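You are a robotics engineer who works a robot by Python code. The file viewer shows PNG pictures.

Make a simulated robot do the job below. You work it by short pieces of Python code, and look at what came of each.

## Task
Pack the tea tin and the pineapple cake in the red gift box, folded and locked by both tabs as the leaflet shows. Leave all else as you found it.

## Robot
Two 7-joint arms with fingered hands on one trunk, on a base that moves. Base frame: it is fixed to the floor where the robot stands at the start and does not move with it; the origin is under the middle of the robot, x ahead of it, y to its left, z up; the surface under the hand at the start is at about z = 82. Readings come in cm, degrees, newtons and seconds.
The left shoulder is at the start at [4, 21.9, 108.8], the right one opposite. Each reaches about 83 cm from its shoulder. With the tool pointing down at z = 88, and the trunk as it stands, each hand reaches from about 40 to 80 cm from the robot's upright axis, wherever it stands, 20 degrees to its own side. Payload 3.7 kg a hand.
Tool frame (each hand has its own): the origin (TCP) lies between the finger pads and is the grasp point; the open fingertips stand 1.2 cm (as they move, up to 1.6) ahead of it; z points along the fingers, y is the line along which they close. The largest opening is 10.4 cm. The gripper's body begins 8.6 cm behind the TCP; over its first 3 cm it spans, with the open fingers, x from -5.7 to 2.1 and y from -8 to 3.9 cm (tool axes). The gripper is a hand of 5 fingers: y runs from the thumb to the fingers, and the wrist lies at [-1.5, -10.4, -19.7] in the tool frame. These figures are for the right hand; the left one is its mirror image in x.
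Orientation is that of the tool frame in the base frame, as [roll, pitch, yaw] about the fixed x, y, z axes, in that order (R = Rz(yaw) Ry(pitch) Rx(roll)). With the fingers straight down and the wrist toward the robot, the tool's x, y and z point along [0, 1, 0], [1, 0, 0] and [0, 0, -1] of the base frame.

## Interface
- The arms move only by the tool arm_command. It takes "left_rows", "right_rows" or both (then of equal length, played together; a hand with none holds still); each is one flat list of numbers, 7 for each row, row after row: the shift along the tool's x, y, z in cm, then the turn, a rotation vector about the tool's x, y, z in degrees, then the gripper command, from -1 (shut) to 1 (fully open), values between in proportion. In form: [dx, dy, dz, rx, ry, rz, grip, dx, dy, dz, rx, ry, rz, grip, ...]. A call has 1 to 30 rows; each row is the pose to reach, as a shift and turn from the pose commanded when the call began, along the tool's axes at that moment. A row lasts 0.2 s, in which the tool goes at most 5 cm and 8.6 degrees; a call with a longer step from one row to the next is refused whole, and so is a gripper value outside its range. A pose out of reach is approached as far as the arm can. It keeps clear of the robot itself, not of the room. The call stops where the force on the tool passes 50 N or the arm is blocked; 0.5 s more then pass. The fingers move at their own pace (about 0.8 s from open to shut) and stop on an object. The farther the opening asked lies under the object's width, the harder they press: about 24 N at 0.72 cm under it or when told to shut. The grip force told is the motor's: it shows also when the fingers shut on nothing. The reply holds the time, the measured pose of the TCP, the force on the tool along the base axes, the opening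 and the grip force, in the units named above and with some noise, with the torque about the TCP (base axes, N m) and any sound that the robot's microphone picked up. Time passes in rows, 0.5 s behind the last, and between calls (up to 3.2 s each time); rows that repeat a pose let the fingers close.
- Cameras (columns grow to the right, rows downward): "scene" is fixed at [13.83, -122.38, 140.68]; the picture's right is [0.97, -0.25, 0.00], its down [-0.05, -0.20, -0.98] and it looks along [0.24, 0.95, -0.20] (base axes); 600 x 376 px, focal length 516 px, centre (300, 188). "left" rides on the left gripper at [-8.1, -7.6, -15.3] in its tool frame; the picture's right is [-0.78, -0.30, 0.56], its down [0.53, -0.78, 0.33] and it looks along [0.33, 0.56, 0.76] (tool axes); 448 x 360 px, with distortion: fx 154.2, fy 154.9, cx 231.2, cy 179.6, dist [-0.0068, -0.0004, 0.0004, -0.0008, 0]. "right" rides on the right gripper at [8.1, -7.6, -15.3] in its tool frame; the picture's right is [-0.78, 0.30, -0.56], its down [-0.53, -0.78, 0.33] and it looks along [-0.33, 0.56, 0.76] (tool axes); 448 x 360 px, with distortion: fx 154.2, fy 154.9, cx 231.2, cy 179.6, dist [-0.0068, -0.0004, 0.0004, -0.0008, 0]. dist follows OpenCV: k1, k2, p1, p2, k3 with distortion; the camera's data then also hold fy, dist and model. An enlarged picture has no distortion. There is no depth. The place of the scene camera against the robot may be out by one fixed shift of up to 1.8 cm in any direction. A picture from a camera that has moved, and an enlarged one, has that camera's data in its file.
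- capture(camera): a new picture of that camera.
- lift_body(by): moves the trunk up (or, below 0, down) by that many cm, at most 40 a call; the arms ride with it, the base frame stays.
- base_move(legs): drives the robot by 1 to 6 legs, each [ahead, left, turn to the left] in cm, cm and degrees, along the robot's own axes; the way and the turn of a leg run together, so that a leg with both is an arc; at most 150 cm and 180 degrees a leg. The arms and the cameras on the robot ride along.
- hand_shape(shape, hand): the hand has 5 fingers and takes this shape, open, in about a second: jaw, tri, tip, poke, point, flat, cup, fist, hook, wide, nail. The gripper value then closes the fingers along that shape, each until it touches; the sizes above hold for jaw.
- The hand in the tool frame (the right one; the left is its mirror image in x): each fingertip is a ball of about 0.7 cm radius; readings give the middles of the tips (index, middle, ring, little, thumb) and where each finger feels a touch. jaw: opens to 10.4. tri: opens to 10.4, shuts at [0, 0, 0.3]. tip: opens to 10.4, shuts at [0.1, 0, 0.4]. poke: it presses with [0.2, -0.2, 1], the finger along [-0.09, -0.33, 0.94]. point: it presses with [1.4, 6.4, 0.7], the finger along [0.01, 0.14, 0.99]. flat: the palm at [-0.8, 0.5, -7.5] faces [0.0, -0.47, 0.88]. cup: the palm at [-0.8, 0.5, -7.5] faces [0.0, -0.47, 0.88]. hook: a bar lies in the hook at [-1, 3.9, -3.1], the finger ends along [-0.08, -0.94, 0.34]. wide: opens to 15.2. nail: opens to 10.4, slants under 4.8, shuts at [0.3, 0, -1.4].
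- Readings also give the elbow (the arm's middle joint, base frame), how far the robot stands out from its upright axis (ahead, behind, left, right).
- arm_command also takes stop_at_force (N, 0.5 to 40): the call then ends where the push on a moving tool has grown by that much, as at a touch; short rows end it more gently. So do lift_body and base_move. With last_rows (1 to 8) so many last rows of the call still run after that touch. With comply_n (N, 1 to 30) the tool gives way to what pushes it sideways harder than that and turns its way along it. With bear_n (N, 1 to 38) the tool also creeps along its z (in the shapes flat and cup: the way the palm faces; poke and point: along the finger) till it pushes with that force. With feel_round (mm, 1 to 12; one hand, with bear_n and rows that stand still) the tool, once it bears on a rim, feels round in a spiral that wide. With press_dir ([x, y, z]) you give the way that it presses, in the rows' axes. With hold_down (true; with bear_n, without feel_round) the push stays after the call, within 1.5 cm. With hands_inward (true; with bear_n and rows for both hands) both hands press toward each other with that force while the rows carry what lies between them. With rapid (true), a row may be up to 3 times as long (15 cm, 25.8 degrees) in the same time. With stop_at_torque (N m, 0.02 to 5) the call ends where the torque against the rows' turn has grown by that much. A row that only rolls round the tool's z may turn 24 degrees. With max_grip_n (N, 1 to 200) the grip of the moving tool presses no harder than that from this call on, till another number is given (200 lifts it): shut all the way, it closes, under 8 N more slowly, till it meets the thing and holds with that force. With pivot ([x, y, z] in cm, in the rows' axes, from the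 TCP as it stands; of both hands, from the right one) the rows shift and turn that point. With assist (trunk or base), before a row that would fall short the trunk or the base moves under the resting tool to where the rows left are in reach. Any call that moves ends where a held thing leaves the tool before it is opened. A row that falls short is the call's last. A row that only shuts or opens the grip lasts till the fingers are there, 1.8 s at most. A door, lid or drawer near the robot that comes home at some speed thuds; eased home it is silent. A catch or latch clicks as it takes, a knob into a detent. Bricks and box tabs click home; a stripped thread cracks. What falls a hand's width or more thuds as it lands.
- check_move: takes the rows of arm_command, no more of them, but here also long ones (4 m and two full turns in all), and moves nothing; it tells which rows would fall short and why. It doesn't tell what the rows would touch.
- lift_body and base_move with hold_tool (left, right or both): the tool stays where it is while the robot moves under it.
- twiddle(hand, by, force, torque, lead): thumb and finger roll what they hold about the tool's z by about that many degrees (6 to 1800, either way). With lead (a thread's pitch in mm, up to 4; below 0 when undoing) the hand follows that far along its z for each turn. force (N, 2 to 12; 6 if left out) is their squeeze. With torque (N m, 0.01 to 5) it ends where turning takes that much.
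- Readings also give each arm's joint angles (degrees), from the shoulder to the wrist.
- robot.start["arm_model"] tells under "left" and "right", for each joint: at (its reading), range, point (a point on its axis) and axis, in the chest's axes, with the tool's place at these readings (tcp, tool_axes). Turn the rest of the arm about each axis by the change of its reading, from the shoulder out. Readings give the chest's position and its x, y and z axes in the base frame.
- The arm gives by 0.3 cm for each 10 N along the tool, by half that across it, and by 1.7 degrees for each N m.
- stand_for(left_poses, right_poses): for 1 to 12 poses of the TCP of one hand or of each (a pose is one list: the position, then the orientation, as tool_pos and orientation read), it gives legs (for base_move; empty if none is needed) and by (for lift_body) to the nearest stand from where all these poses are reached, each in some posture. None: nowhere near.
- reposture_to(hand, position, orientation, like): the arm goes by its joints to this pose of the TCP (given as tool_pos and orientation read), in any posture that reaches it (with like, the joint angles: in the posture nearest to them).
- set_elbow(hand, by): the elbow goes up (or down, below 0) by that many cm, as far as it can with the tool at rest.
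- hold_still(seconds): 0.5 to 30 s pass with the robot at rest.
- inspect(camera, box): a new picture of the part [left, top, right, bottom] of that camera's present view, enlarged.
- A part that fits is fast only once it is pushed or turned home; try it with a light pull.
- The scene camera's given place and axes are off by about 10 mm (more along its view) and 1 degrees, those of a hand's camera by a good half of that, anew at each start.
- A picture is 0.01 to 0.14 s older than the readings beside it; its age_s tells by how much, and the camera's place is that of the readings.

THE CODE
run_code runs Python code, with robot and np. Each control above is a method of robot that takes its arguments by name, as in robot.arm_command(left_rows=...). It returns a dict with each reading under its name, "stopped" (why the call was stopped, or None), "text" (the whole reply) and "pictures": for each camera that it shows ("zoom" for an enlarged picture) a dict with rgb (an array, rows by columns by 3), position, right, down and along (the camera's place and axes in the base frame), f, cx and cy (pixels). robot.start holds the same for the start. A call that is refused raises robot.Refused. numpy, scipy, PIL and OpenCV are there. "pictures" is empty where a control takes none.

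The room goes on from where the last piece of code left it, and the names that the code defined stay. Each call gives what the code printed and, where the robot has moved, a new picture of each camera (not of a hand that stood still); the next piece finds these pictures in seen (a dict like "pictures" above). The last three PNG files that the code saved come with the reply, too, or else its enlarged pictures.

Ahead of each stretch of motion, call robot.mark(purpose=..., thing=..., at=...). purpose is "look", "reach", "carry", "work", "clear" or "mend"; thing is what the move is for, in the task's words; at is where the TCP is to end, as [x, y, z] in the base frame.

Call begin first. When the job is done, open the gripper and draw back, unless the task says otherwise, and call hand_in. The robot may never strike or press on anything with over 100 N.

Request:
begin()

```text
The code runs in /workdir/runs/start0.
clock: 0.0
left_tool_pos: [33.73, 49.66, 95.7]
left_orientation: [-180.0, 0.0, 89.8]
left_ft_force: [1.1, 0.0, 1.1]
left_ft_torque: [0.02, 0.01, 0.02]
left_width: 10.35
left_gripper_force: 0.1
left_shape: jaw
left_fingertips: [[-0.57, 5.76, 0.3], [1.1, 5.95, 0.38], [2.84, 6.05, -0.06], [4.31, 5.73, -1.92], [-0.01, -5.86, 0.21]]
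left_joint angles: [-26.0, 65.6, 60.6, 116.6, 78.3, -90.8, 4.8]
left_elbow: [-0.41, 51.57, 97.79]
right_tool_pos: [42.29, 5.68, 98.61]
right_orientation: [-180.0, 0.1, 90.0]
right_ft_force: [0.0, -1.0, 0.4]
right_ft_torque: [0.01, 0.04, -0.01]
right_width: 10.38
right_gripper_force: 0.1
right_shape: jaw
right_fingertips: [[0.52, 5.8, 0.34], [-1.08, 5.84, 0.35], [-2.78, 5.89, 0.05], [-4.32, 5.63, -1.86], [-0.01, -5.94, 0.14]]
right_joint angles: [108.4, 9.8, -89.1, 108.1, -108.2, 93.3, -82.4]
right_elbow: [33.94, -25.32, 118.66]
trunk travel left (down, up): [-32.5, 14.6]
robot x, y, heading: [-0.33, -0.07, -0.2]
stands out: [49.8, 38.7, 58.0, 30.4]
chest position: [0.05, 0.23, 108.79]
chest axes: [[1.0, 0.0, -0.0007], [0.0, 1.0, -0.0023], [0.0007, 0.0023, 1.0]]
at 0 s; pictures: scene, right, left
```

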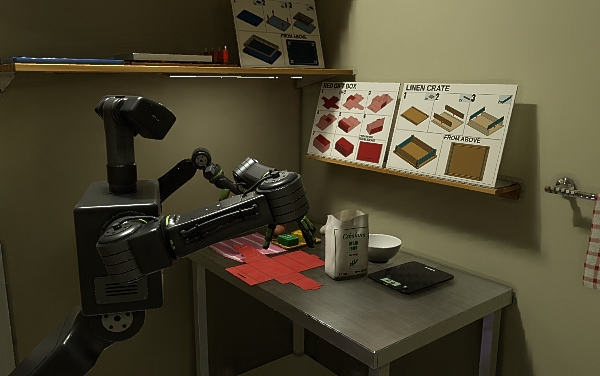

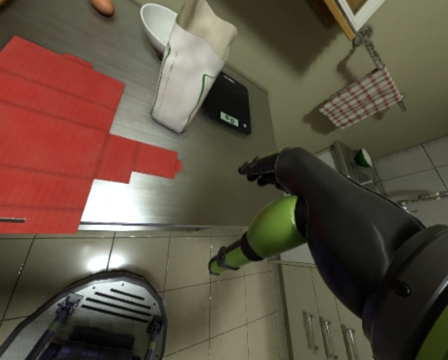

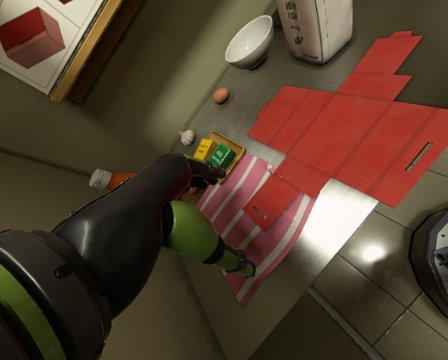

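```python
from PIL import Image
import cv2
print(robot.start.keys())
def save(p,name,scale=1):
    im=Image.fromarray(np.asarray(p['rgb']).astype(np.uint8))
    if scale!=1: im=im.resize((int(im.width*scale),int(im.height*scale)),Image.LANCZOS)
    im.save(name)
r=robot.inspect(camera='scene',box=[300,76,404,172])
print({k:(v if k!='rgb' else v.shape) for k,v in r['pictures']['zoom'].items()})
save(r['pictures']['zoom'],'a.png')
r=robot.inspect(camera='scene',box=[200,210,340,300])
save(r['pictures']['zoom'],'b.png')
r=robot.inspect(camera='left',box=[170,10,448,250])
save(r['pictures']['zoom'],'c.png')
print({k:(v if k!='rgb' else v.shape) for k,v in r['pictures']['zoom'].items()})
print(robot.start['arm_model'])
for c in ['scene','left','right']:
    print({k:(v if k!='rgb' else v.shape) for k,v in robot.start['pictures'][c].items()})
```

```text
dict_keys(['stopped', 'text', 'clock', 'left_tool_pos', 'left_orientation', 'left_ft_force', 'left_ft_torque', 'left_width', 'left_gripper_force', 'left_shape', 'left_fingertips', 'left_joint angles', 'left_elbow', 'right_tool_pos', 'right_orientation', 'right_ft_force', 'right_ft_torque', 'right_width', 'right_gripper_force', 'right_shape', 'right_fingertips', 'right_joint angles', 'right_elbow', 'trunk travel left (down, up)', 'robot x, y, heading', 'stands out', 'chest position', 'chest axes', 'pictures', 'arm_model'])
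{'position': array([  13.83, -122.38,  140.68]), 'right': array([ 0.9691, -0.2466,  0.    ]), 'down': array([-0.05  , -0.1964, -0.9792]), 'along': array([ 0.2414,  0.949 , -0.2027]), 'f': 2023.1, 'cx': 96.3, 'cy': 438.7, 'age_s': 0.039, 'rgb': (376, 600, 3)}
{'position': array([ 26.16,  41.73, 110.98]), 'right': array([-0.2971, -0.7769, -0.5552]), 'down': array([-0.7769,  0.5347, -0.3323]), 'along': array([ 0.5551,  0.3325, -0.7624]), 'f': 224.8, 'cx': 105.5, 'cy': 254.2, 'age_s': 0.017, 'rgb': (358, 448, 3)}
{'left': {'at': [-26.05, 65.59, 60.61, 116.59, 78.29, -90.81, 4.81], 'range': [[-66.0, 170.0], [-23.0, 147.0], [-147.0, 147.0], [2.0, 144.0], [-164.0, 164.0], [-115.0, 115.0], [-172.0, 172.0]], 'point': [[3.93, 14.81, 0.1], [3.93, 21.66, 0.11], [2.2, 30.34, -3.4], [-0.25, 51.29, -10.61], [7.51, 52.43, -5.09], [23.17, 50.7, 7.08], [26.48, 50.71, 2.69]], 'axis': [[0.0, -1.0, -0.0023], [0.8987, 0.001, -0.4385], [0.1813, -0.9114, 0.3693], [0.5871, -0.201, -0.7841], [-0.7866, 0.087, -0.6113], [-0.0679, -0.9962, -0.0543], [-0.6025, -0.0025, 0.7981]], 'slides': [False, False, False, False, False, False, False], 'tcp': [33.63, 49.26, -12.64], 'tool_axes': [[0.001, 1.0, 0.0038], [1.0, -0.001, 0.0008], [0.0008, 0.0038, -1.0]]}, 'right': {'at': [108.4, 9.8, -89.15, 108.06, -108.18, 93.33, -82.37], 'range': [[-66.0, 170.0], [-23.0, 147.0], [-147.0, 147.0], [2.0, 144.0], [-164.0, 164.0], [-115.0, 115.0], [-172.0, 172.0]], 'point': [[3.93, -15.31, 0.03], [3.93, -22.17, 0.01], [12.82, -23.79, 2.97], [33.89, -25.62, 10.02], [34.45, -16.06, 10.38], [31.64, 3.65, 9.79], [34.96, 3.66, 5.4]], 'axis': [[0.0, -1.0, -0.0023], [0.3162, 0.0022, -0.9487], [0.9349, -0.1709, 0.3112], [-0.3186, -0.0168, 0.9477], [-0.1408, 0.9896, -0.0298], [-0.7911, -0.1305, -0.5976], [0.6024, 0.003, -0.7982]],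 'slides': [False, False, False, False, False, False, False], 'tcp': [42.1, 5.22, -9.92], 'tool_axes': [[0.0001, 1.0, 0.0037], [1.0, -0.0001, 0.0007], [0.0007, 0.0037, -1.0]]}}
{'position': array([  13.83, -122.38,  140.68]), 'right': array([ 0.9691, -0.2466,  0.    ]), 'down': array([-0.05  , -0.1964, -0.9792]), 'along': array([ 0.2414,  0.949 , -0.2027]), 'f': 516.5, 'cx': 300.0, 'cy': 188.0, 'age_s': 0.039, 'rgb': (376, 600, 3)}
{'position': array([ 26.16,  41.73, 110.98]), 'right': array([-0.2971, -0.7769, -0.5552]), 'down': array([-0.7769,  0.5347, -0.3323]), 'along': array([ 0.5551,  0.3325, -0.7624]), 'f': 154.2, 'cx': 231.2, 'cy': 179.6, 'fy': 154.9, 'dist': array([-0.0068, -0.0004,  0.0004, -0.0008,  0.    ]), 'model': 'radial', 'age_s': 0.017, 'rgb': (360, 448, 3)}
{'position': array([ 34.69,  13.95, 113.96]), 'right': array([ 0.296 , -0.7758,  0.5572]), 'down': array([-0.777 , -0.5349, -0.332 ]), 'along': array([ 0.5556, -0.3347, -0.7611]), 'f': 154.2, 'cx': 231.2, 'cy': 179.6, 'fy': 154.9, 'dist': array([-0.0068, -0.0004,  0.0004, -0.0008,  0.    ]), 'model': 'radial', 'age_s': 0.019, 'rgb': (360, 448, 3)}
at 0 s; pictures: a.png, b.png, c.png
```

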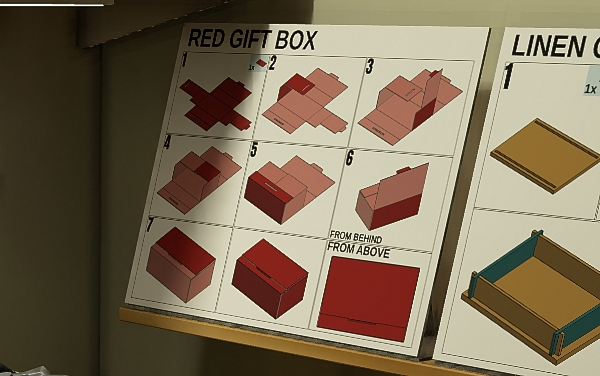

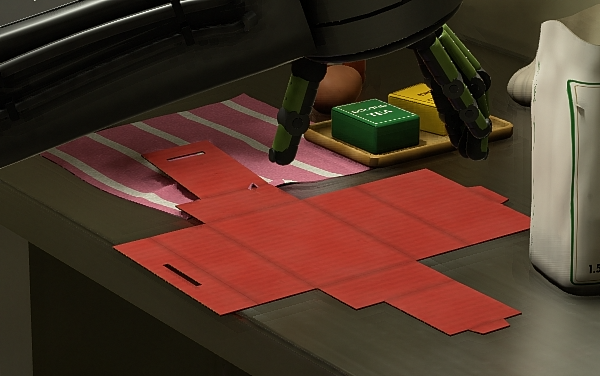

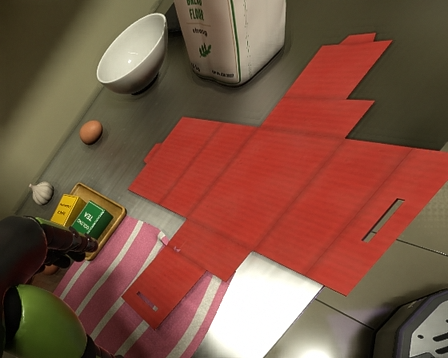

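```python
def zoom(cam,box,name=None,scale=1):
    r=robot.inspect(camera=cam,box=[float(b) for b in box])
    p=r['pictures']['zoom']
    if name: save(p,name,scale)
    return p
zoom('scene',[314,88,394,116],'a.png',2)
zoom('scene',[310,110,390,138],'b.png',2)
zoom('scene',[306,130,386,164],'c.png',2)
```

```text
at 0 s; pictures: a.png, b.png, c.png
```

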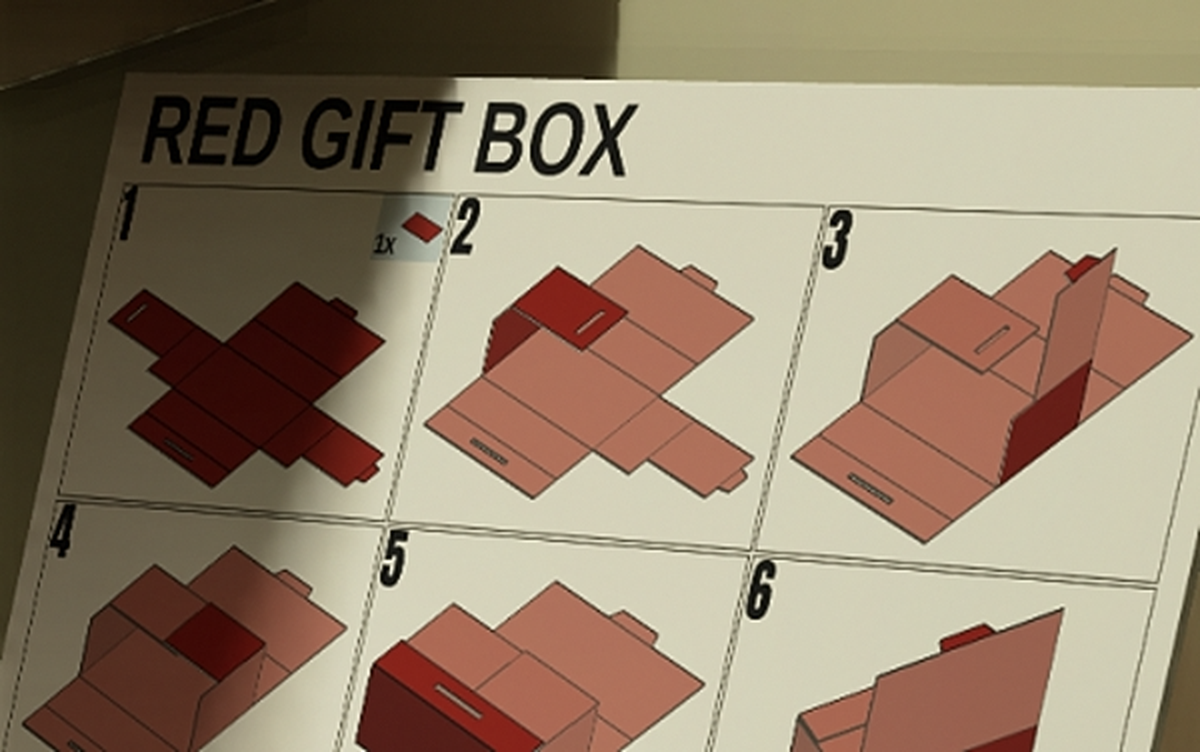

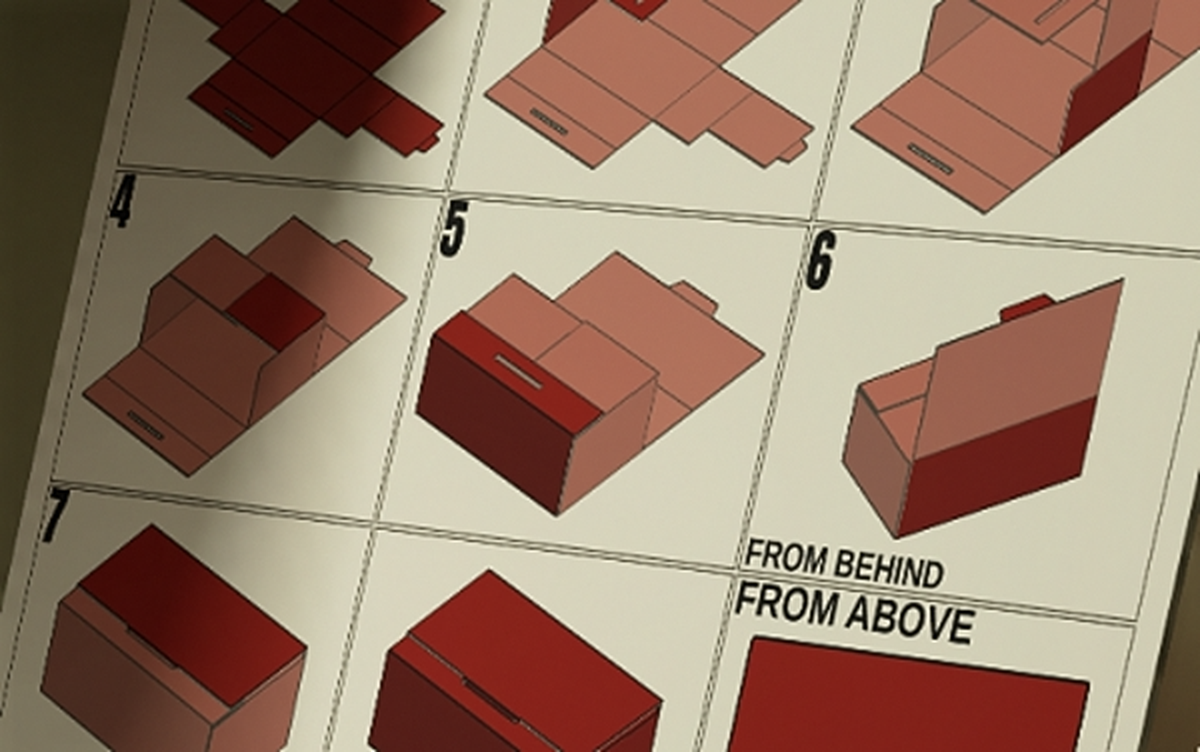

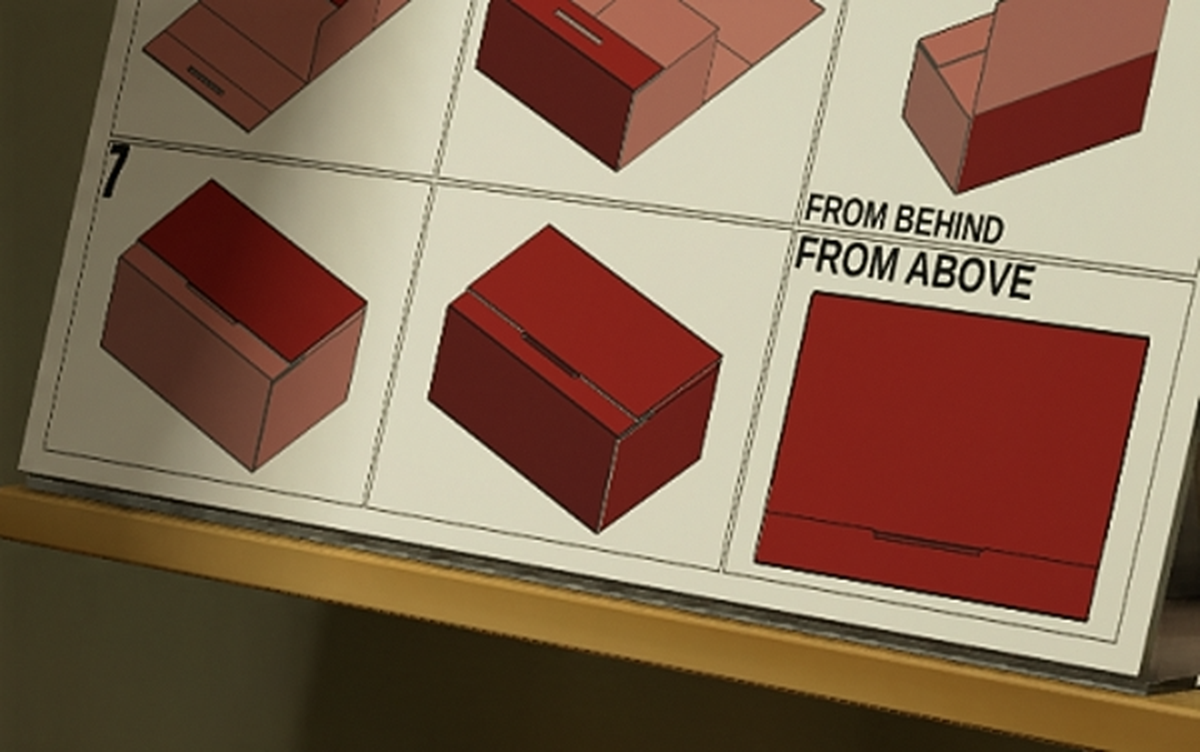

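```python
from scipy.spatial.transform import Rotation as Rot
def proj(p,P):
    P=np.atleast_2d(np.asarray(P,float)); d=P-np.asarray(p['position'])
    x=d@np.asarray(p['right']); y=d@np.asarray(p['down']); z=d@np.asarray(p['along'])
    xn=x/z; yn=y/z
    if 'dist' in p and p['dist'] is not None:
        k1,k2,p1,p2,k3=p['dist']; r2=xn*xn+yn*yn
        rad=1+k1*r2+k2*r2*r2+k3*r2**3
        xn,yn=xn*rad+2*p1*xn*yn+p2*(r2+2*xn*xn), yn*rad+p1*(r2+2*yn*yn)+2*p2*xn*yn
    u=p['f']*xn+p['cx']; v=p.get('fy',p['f'])*yn+p['cy']
    u=np.where(z>0.5,u,-1e4); v=np.where(z>0.5,v,-1e4)
    return np.stack([u,v],1)
def ray(p,u,v):
    xn=(u-p['cx'])/p['f']; yn=(v-p['cy'])/p.get('fy',p['f'])
    if 'dist' in p and p['dist'] is not None:
        pts=cv2.undistortPoints(np.array([[[xn,yn]]],float),np.eye(3),np.asarray(p['dist'],float)); xn,yn=pts[0,0]
    d=xn*np.asarray(p['right'])+yn*np.asarray(p['down'])+np.asarray(p['along'])
    return np.asarray(p['position'],float),d/np.linalg.norm(d)
def onz(p,u,v,z):
    o,d=ray(p,u,v); return o+d*(z-o[2])/d[2]
def tri(*obs):
    A=np.zeros((3,3)); b=np.zeros(3); rs=[]
    for p,u,v in obs:
        o,d=ray(p,u,v); M=np.eye(3)-np.outer(d,d); A+=M; b+=M@o; rs.append((o,M))
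    X=np.linalg.solve(A,b)
    return X,[round(float(np.linalg.norm(M@(X-o))),2) for o,M in rs]
def rect(p,z,x0,x1,y0,y1,s=20,grid=5):
    # image: up = +x, left = +y
    xs=x1-(np.arange(int((x1-x0)*s))+.5)/s; ys=y1-(np.arange(int((y1-y0)*s))+.5)/s
    X,Y=np.meshgrid(xs,ys,indexing='ij')
    uv=proj(p,np.stack([X.ravel(),Y.ravel(),np.full(X.size,z)],1)).astype(np.float32)
    im=cv2.remap(np.asarray(p['rgb']).astype(np.uint8),uv[:,0].reshape(X.shape)-.5,uv[:,1].reshape(X.shape)-.5,cv2.INTER_CUBIC)
    im=np.ascontiguousarray(im)
    if grid:
        for x in np.arange(np.ceil(x0/grid)*grid,x1,grid):
            r=int((x1-x)*s); cv2.putText(im,'%g'%x,(2,r+4),0,.45,(255,255,0),1)
            for y in np.arange(np.ceil(y0/grid)*grid,y1,grid):
                c=int((y1-y)*s); cv2.drawMarker(im,(c,r),(0,255,255),cv2.MARKER_CROSS,6,1)
        for y in np.arange(np.ceil(y0/grid)*grid,y1,grid):
            c=int((y1-y)*s); cv2.putText(im,'%g'%y,(c-8,12),0,.45,(255,255,0),1)
    return im
L0=zoom('left',[170,10,448,250]); R0=zoom('right',[0,0,260,260],'c.png',2)
Image.fromarray(rect(L0,82,25,85,-10,60,15)).save('a.png')
Image.fromarray(rect(R0,82,25,85,-20,50,15)).save('b.png')
```

```text
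at 0 s; pictures: c.png, a.png, b.png
```

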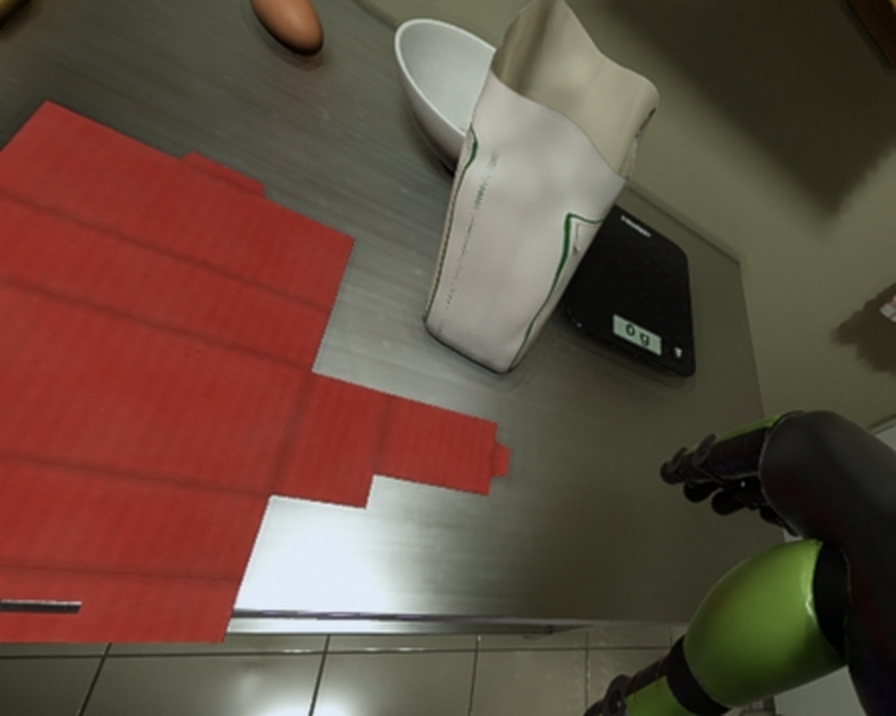

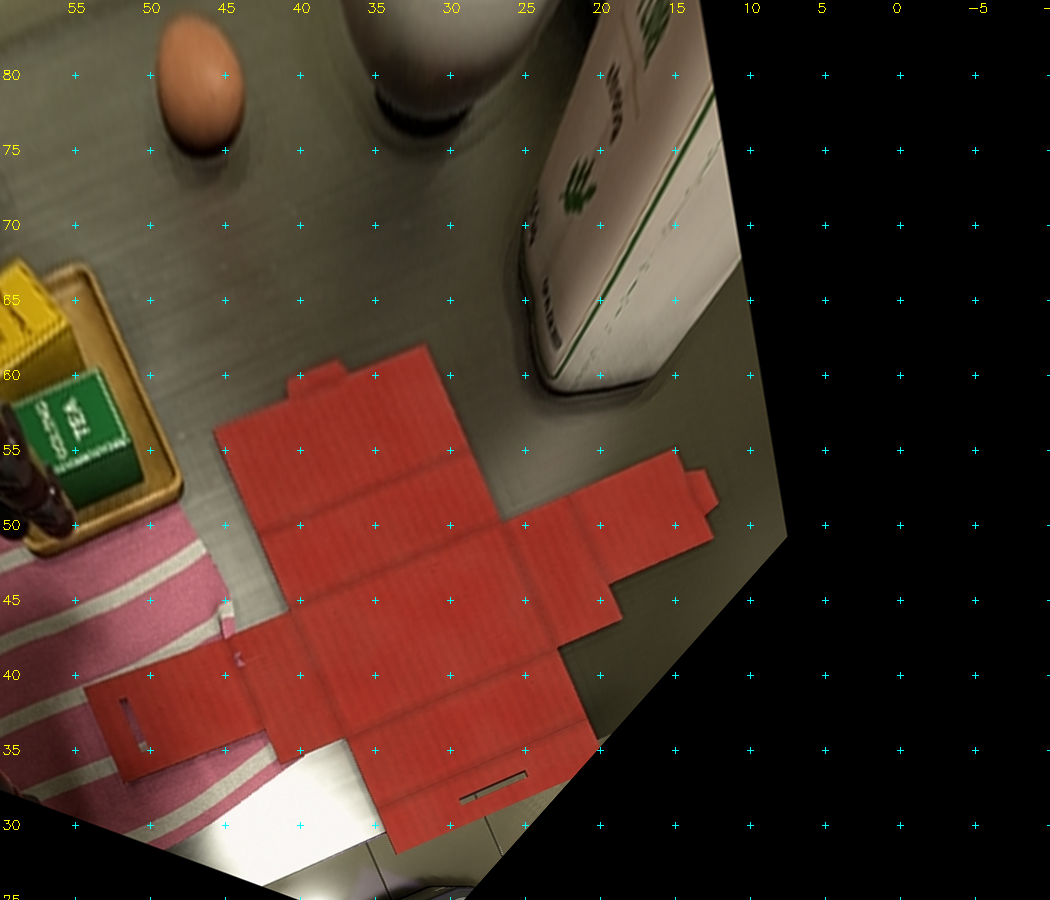

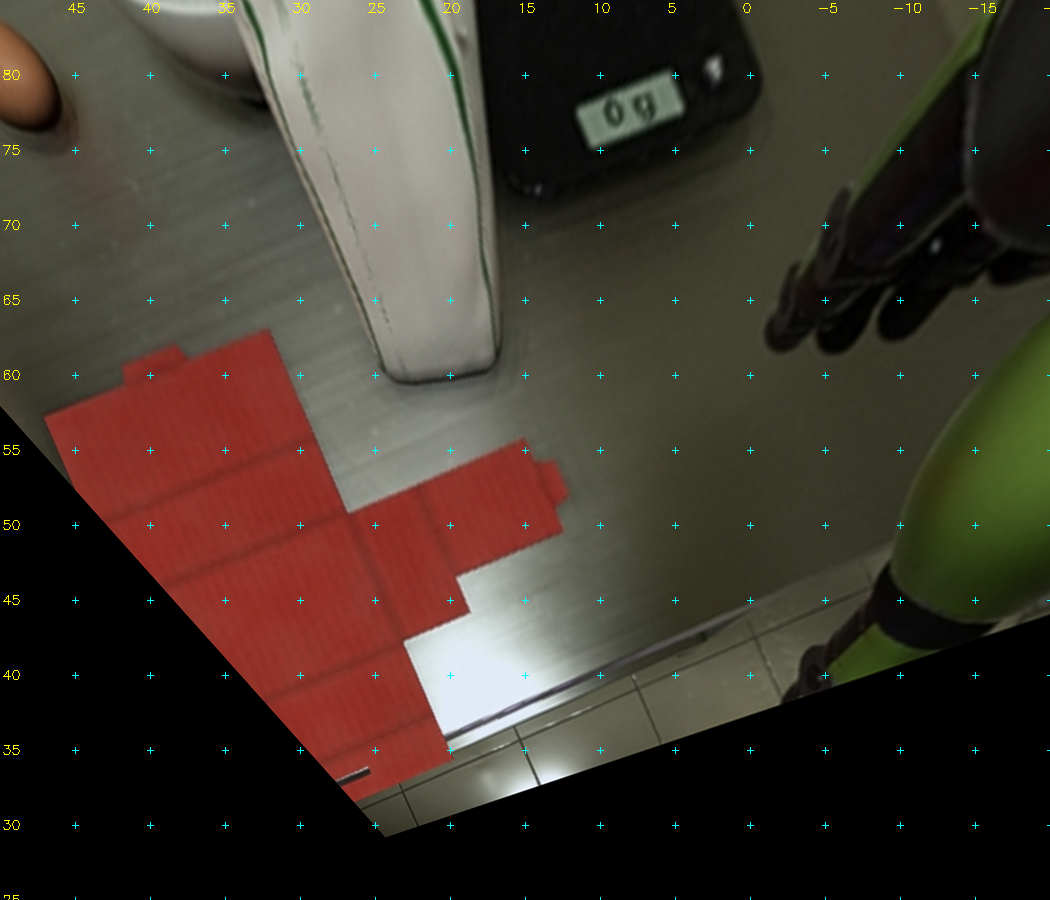

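```python
zoom('scene',[226,232,276,266],'a.png',2)
zoom('scene',[268,222,326,258],'b.png',2)
zoom('scene',[270,246,330,294],'c.png',2)
```

```text
at 0 s; pictures: a.png, b.png, c.png
```

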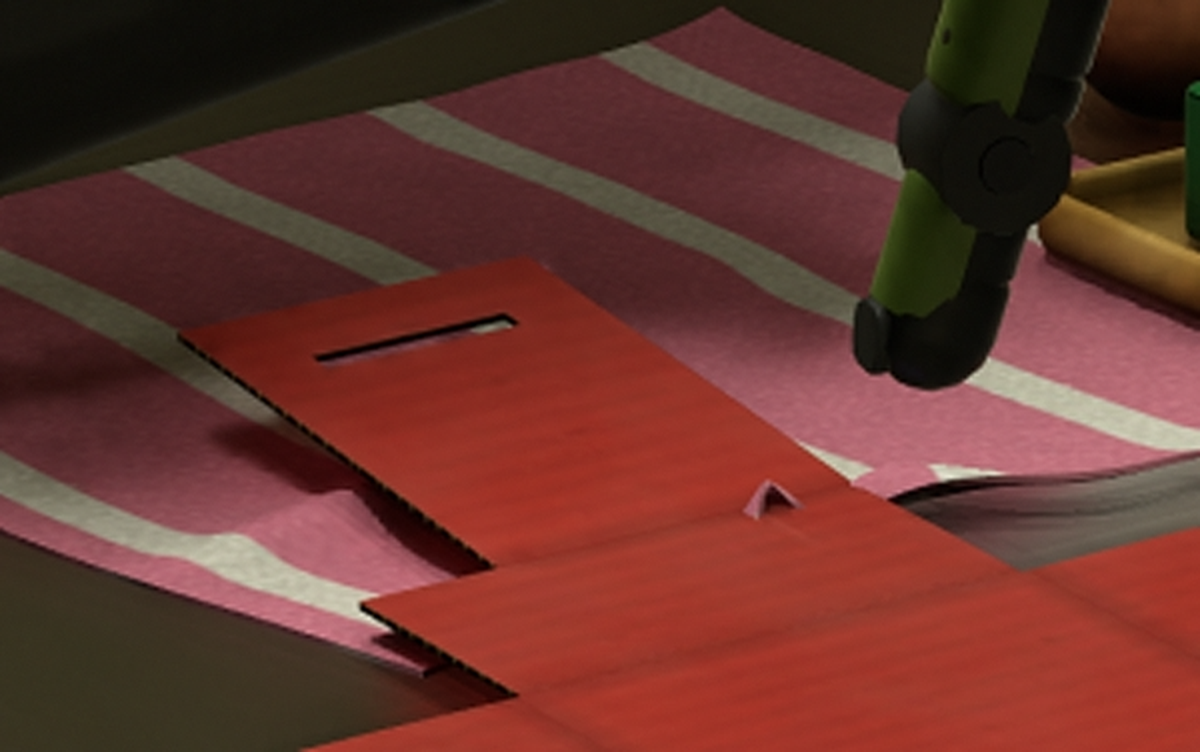

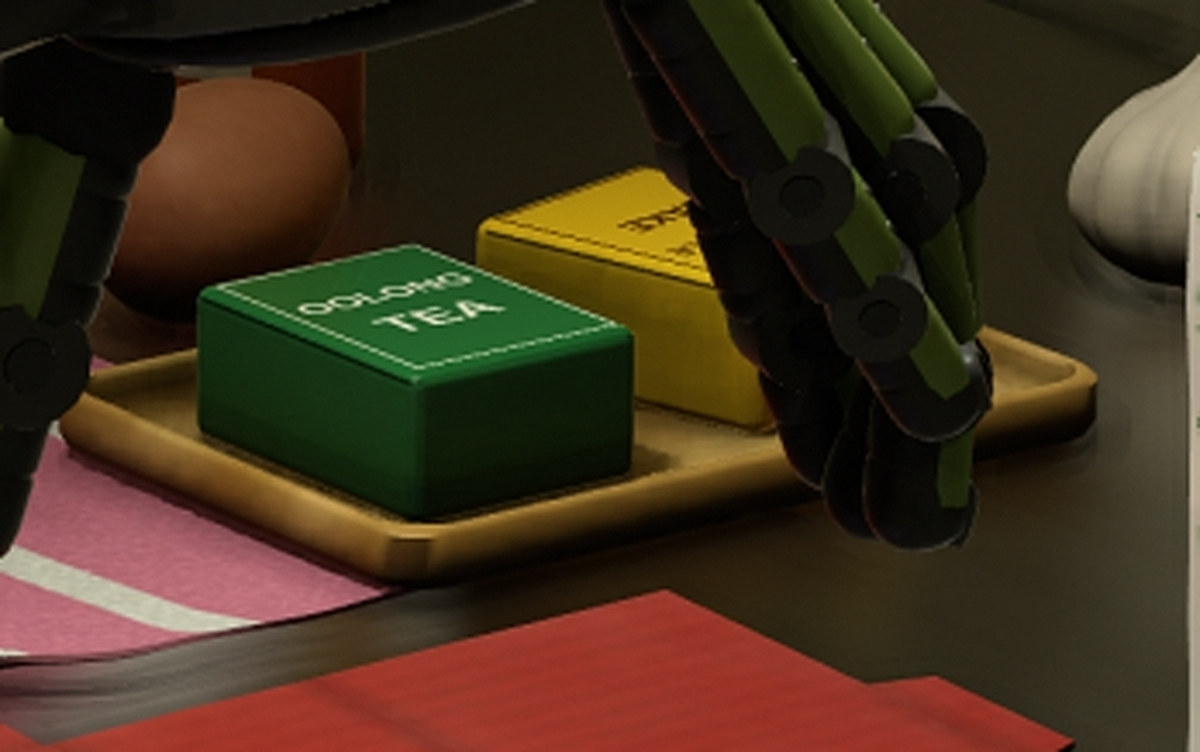

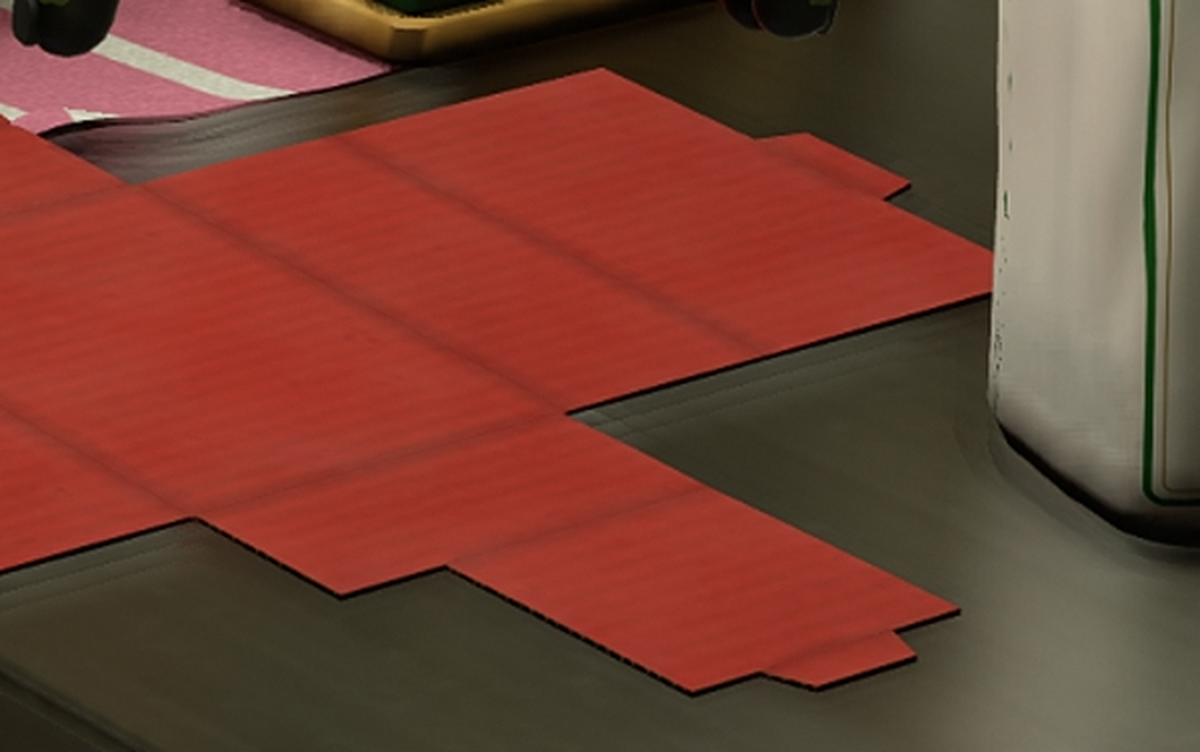

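```python
La=zoom('left',[225,150,325,240],'a.png',2)
Lb=zoom('left',[175,110,265,200],'b.png',2)
zoom('scene',[180,170,530,376],'c.png',2)
```

```text
at 0 s; pictures: a.png, b.png, c.png
```

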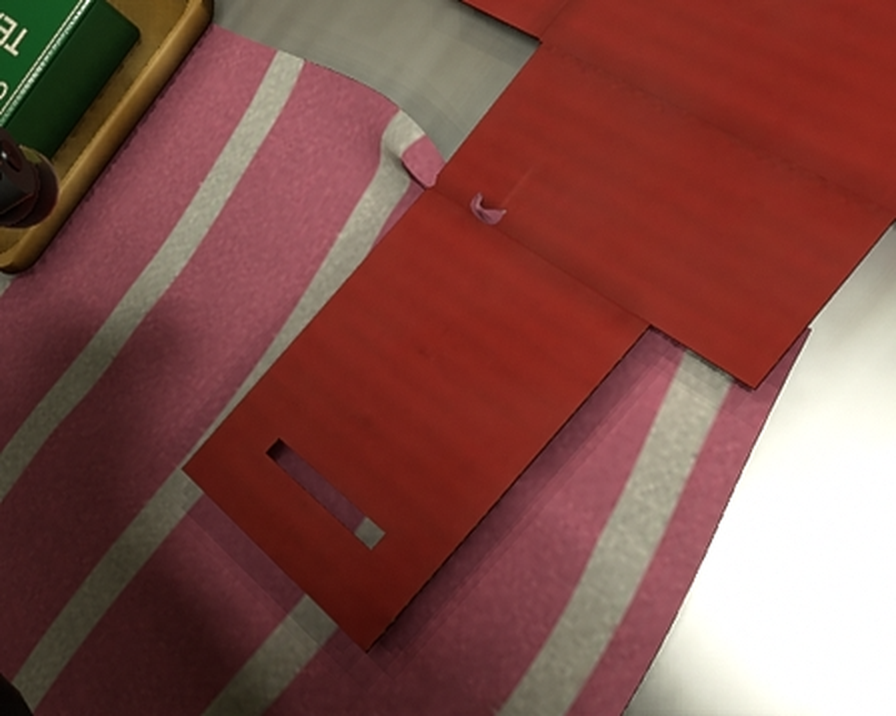

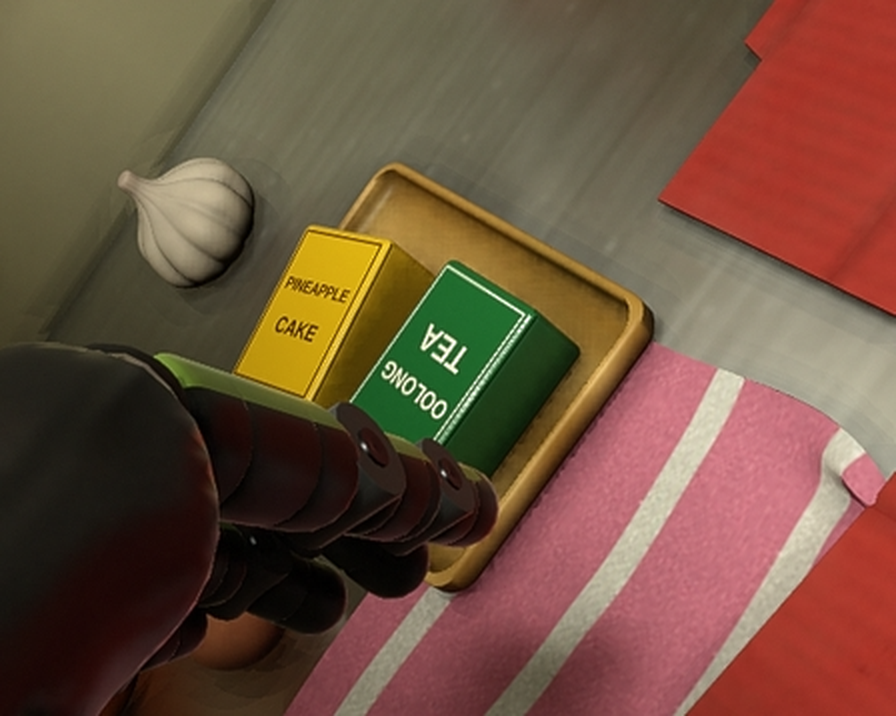

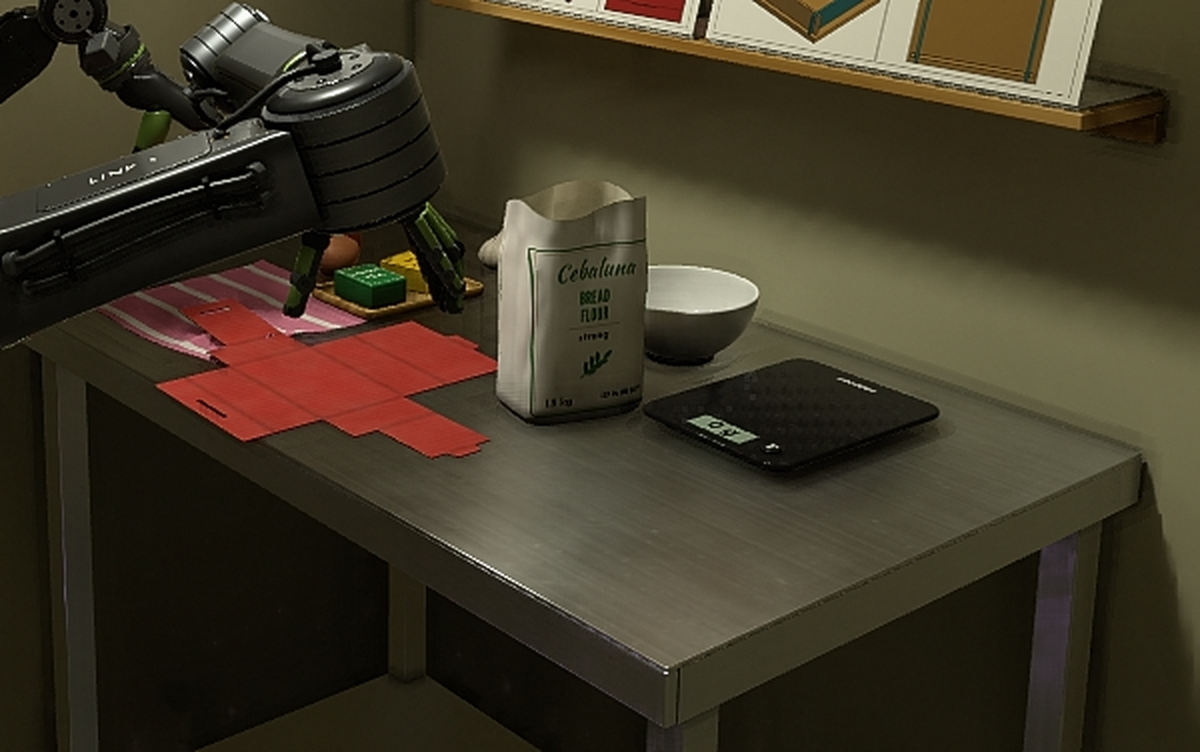

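```python
import time, pickle
CAM={'scene':(600,376,516.5,300.,188.),'left':(448,360,154.2,231.2,179.6),'right':(448,360,154.2,231.2,179.6)}
def mosaic(cam,box,k=6):
    W,H,f0,cx0,cy0=CAM[cam]
    l,t,r_,b=box
    tw=W/k*0.92; th=H/k*0.92
    nx=int(np.ceil((r_-l)/tw)); ny=int(np.ceil((b-t)/th))
    out=np.zeros((int((b-t)*k),int((r_-l)*k),3),np.float32); wt=np.zeros(out.shape[:2],np.float32)
    F=f0*k; CX=(cx0-l)*k; CY=(cy0-t)*k
    for i in range(nx):
        for j in range(ny):
            uc=l+(r_-l)*(i+.5)/nx; vc=t+(b-t)*(j+.5)/ny
            bx=[uc-W/k/2,vc-H/k/2,uc+W/k/2,vc+H/k/2]
            bx=[max(0,bx[0]),max(0,bx[1]),min(W,bx[2]),min(H,bx[3])]
            p=zoom(cam,bx)
            s=F/p['f']
            M=np.array([[s,0,CX-s*p['cx']+(s-1)*.5],[0,s,CY-s*p['cy']+(s-1)*.5]])
            im=np.asarray(p['rgb']).astype(np.float32)
            w=np.zeros(im.shape[:2],np.float32); w[2:-2,2:-2]=1; w=cv2.distanceTransform(w.astype(np.uint8),cv2.DIST_L1,3)
            a=cv2.warpAffine(im,M,out.shape[1::-1],flags=cv2.INTER_CUBIC); w=cv2.warpAffine(w,M,out.shape[1::-1])
            out+=a*w[...,None]; wt+=w
    q={kk:p[kk] for kk in ['position','right','down','along']}
    q.update(rgb=np.clip(out/np.maximum(wt,1e-6)[...,None],0,255).astype(np.uint8),f=F,cx=CX,cy=CY,cam=cam)
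    return q
t0=time.time()
ML=mosaic('left',[170,20,448,240],5); MR=mosaic('right',[0,25,195,245],5); MS=mosaic('scene',[218,222,335,296],6)
print(time.time()-t0)
save(ML,'a.png'); save(MR,'b.png'); save(MS,'c.png',2)
```

```text
18.541200637817383
at 0 s; pictures: a.png, b.png, c.png
```

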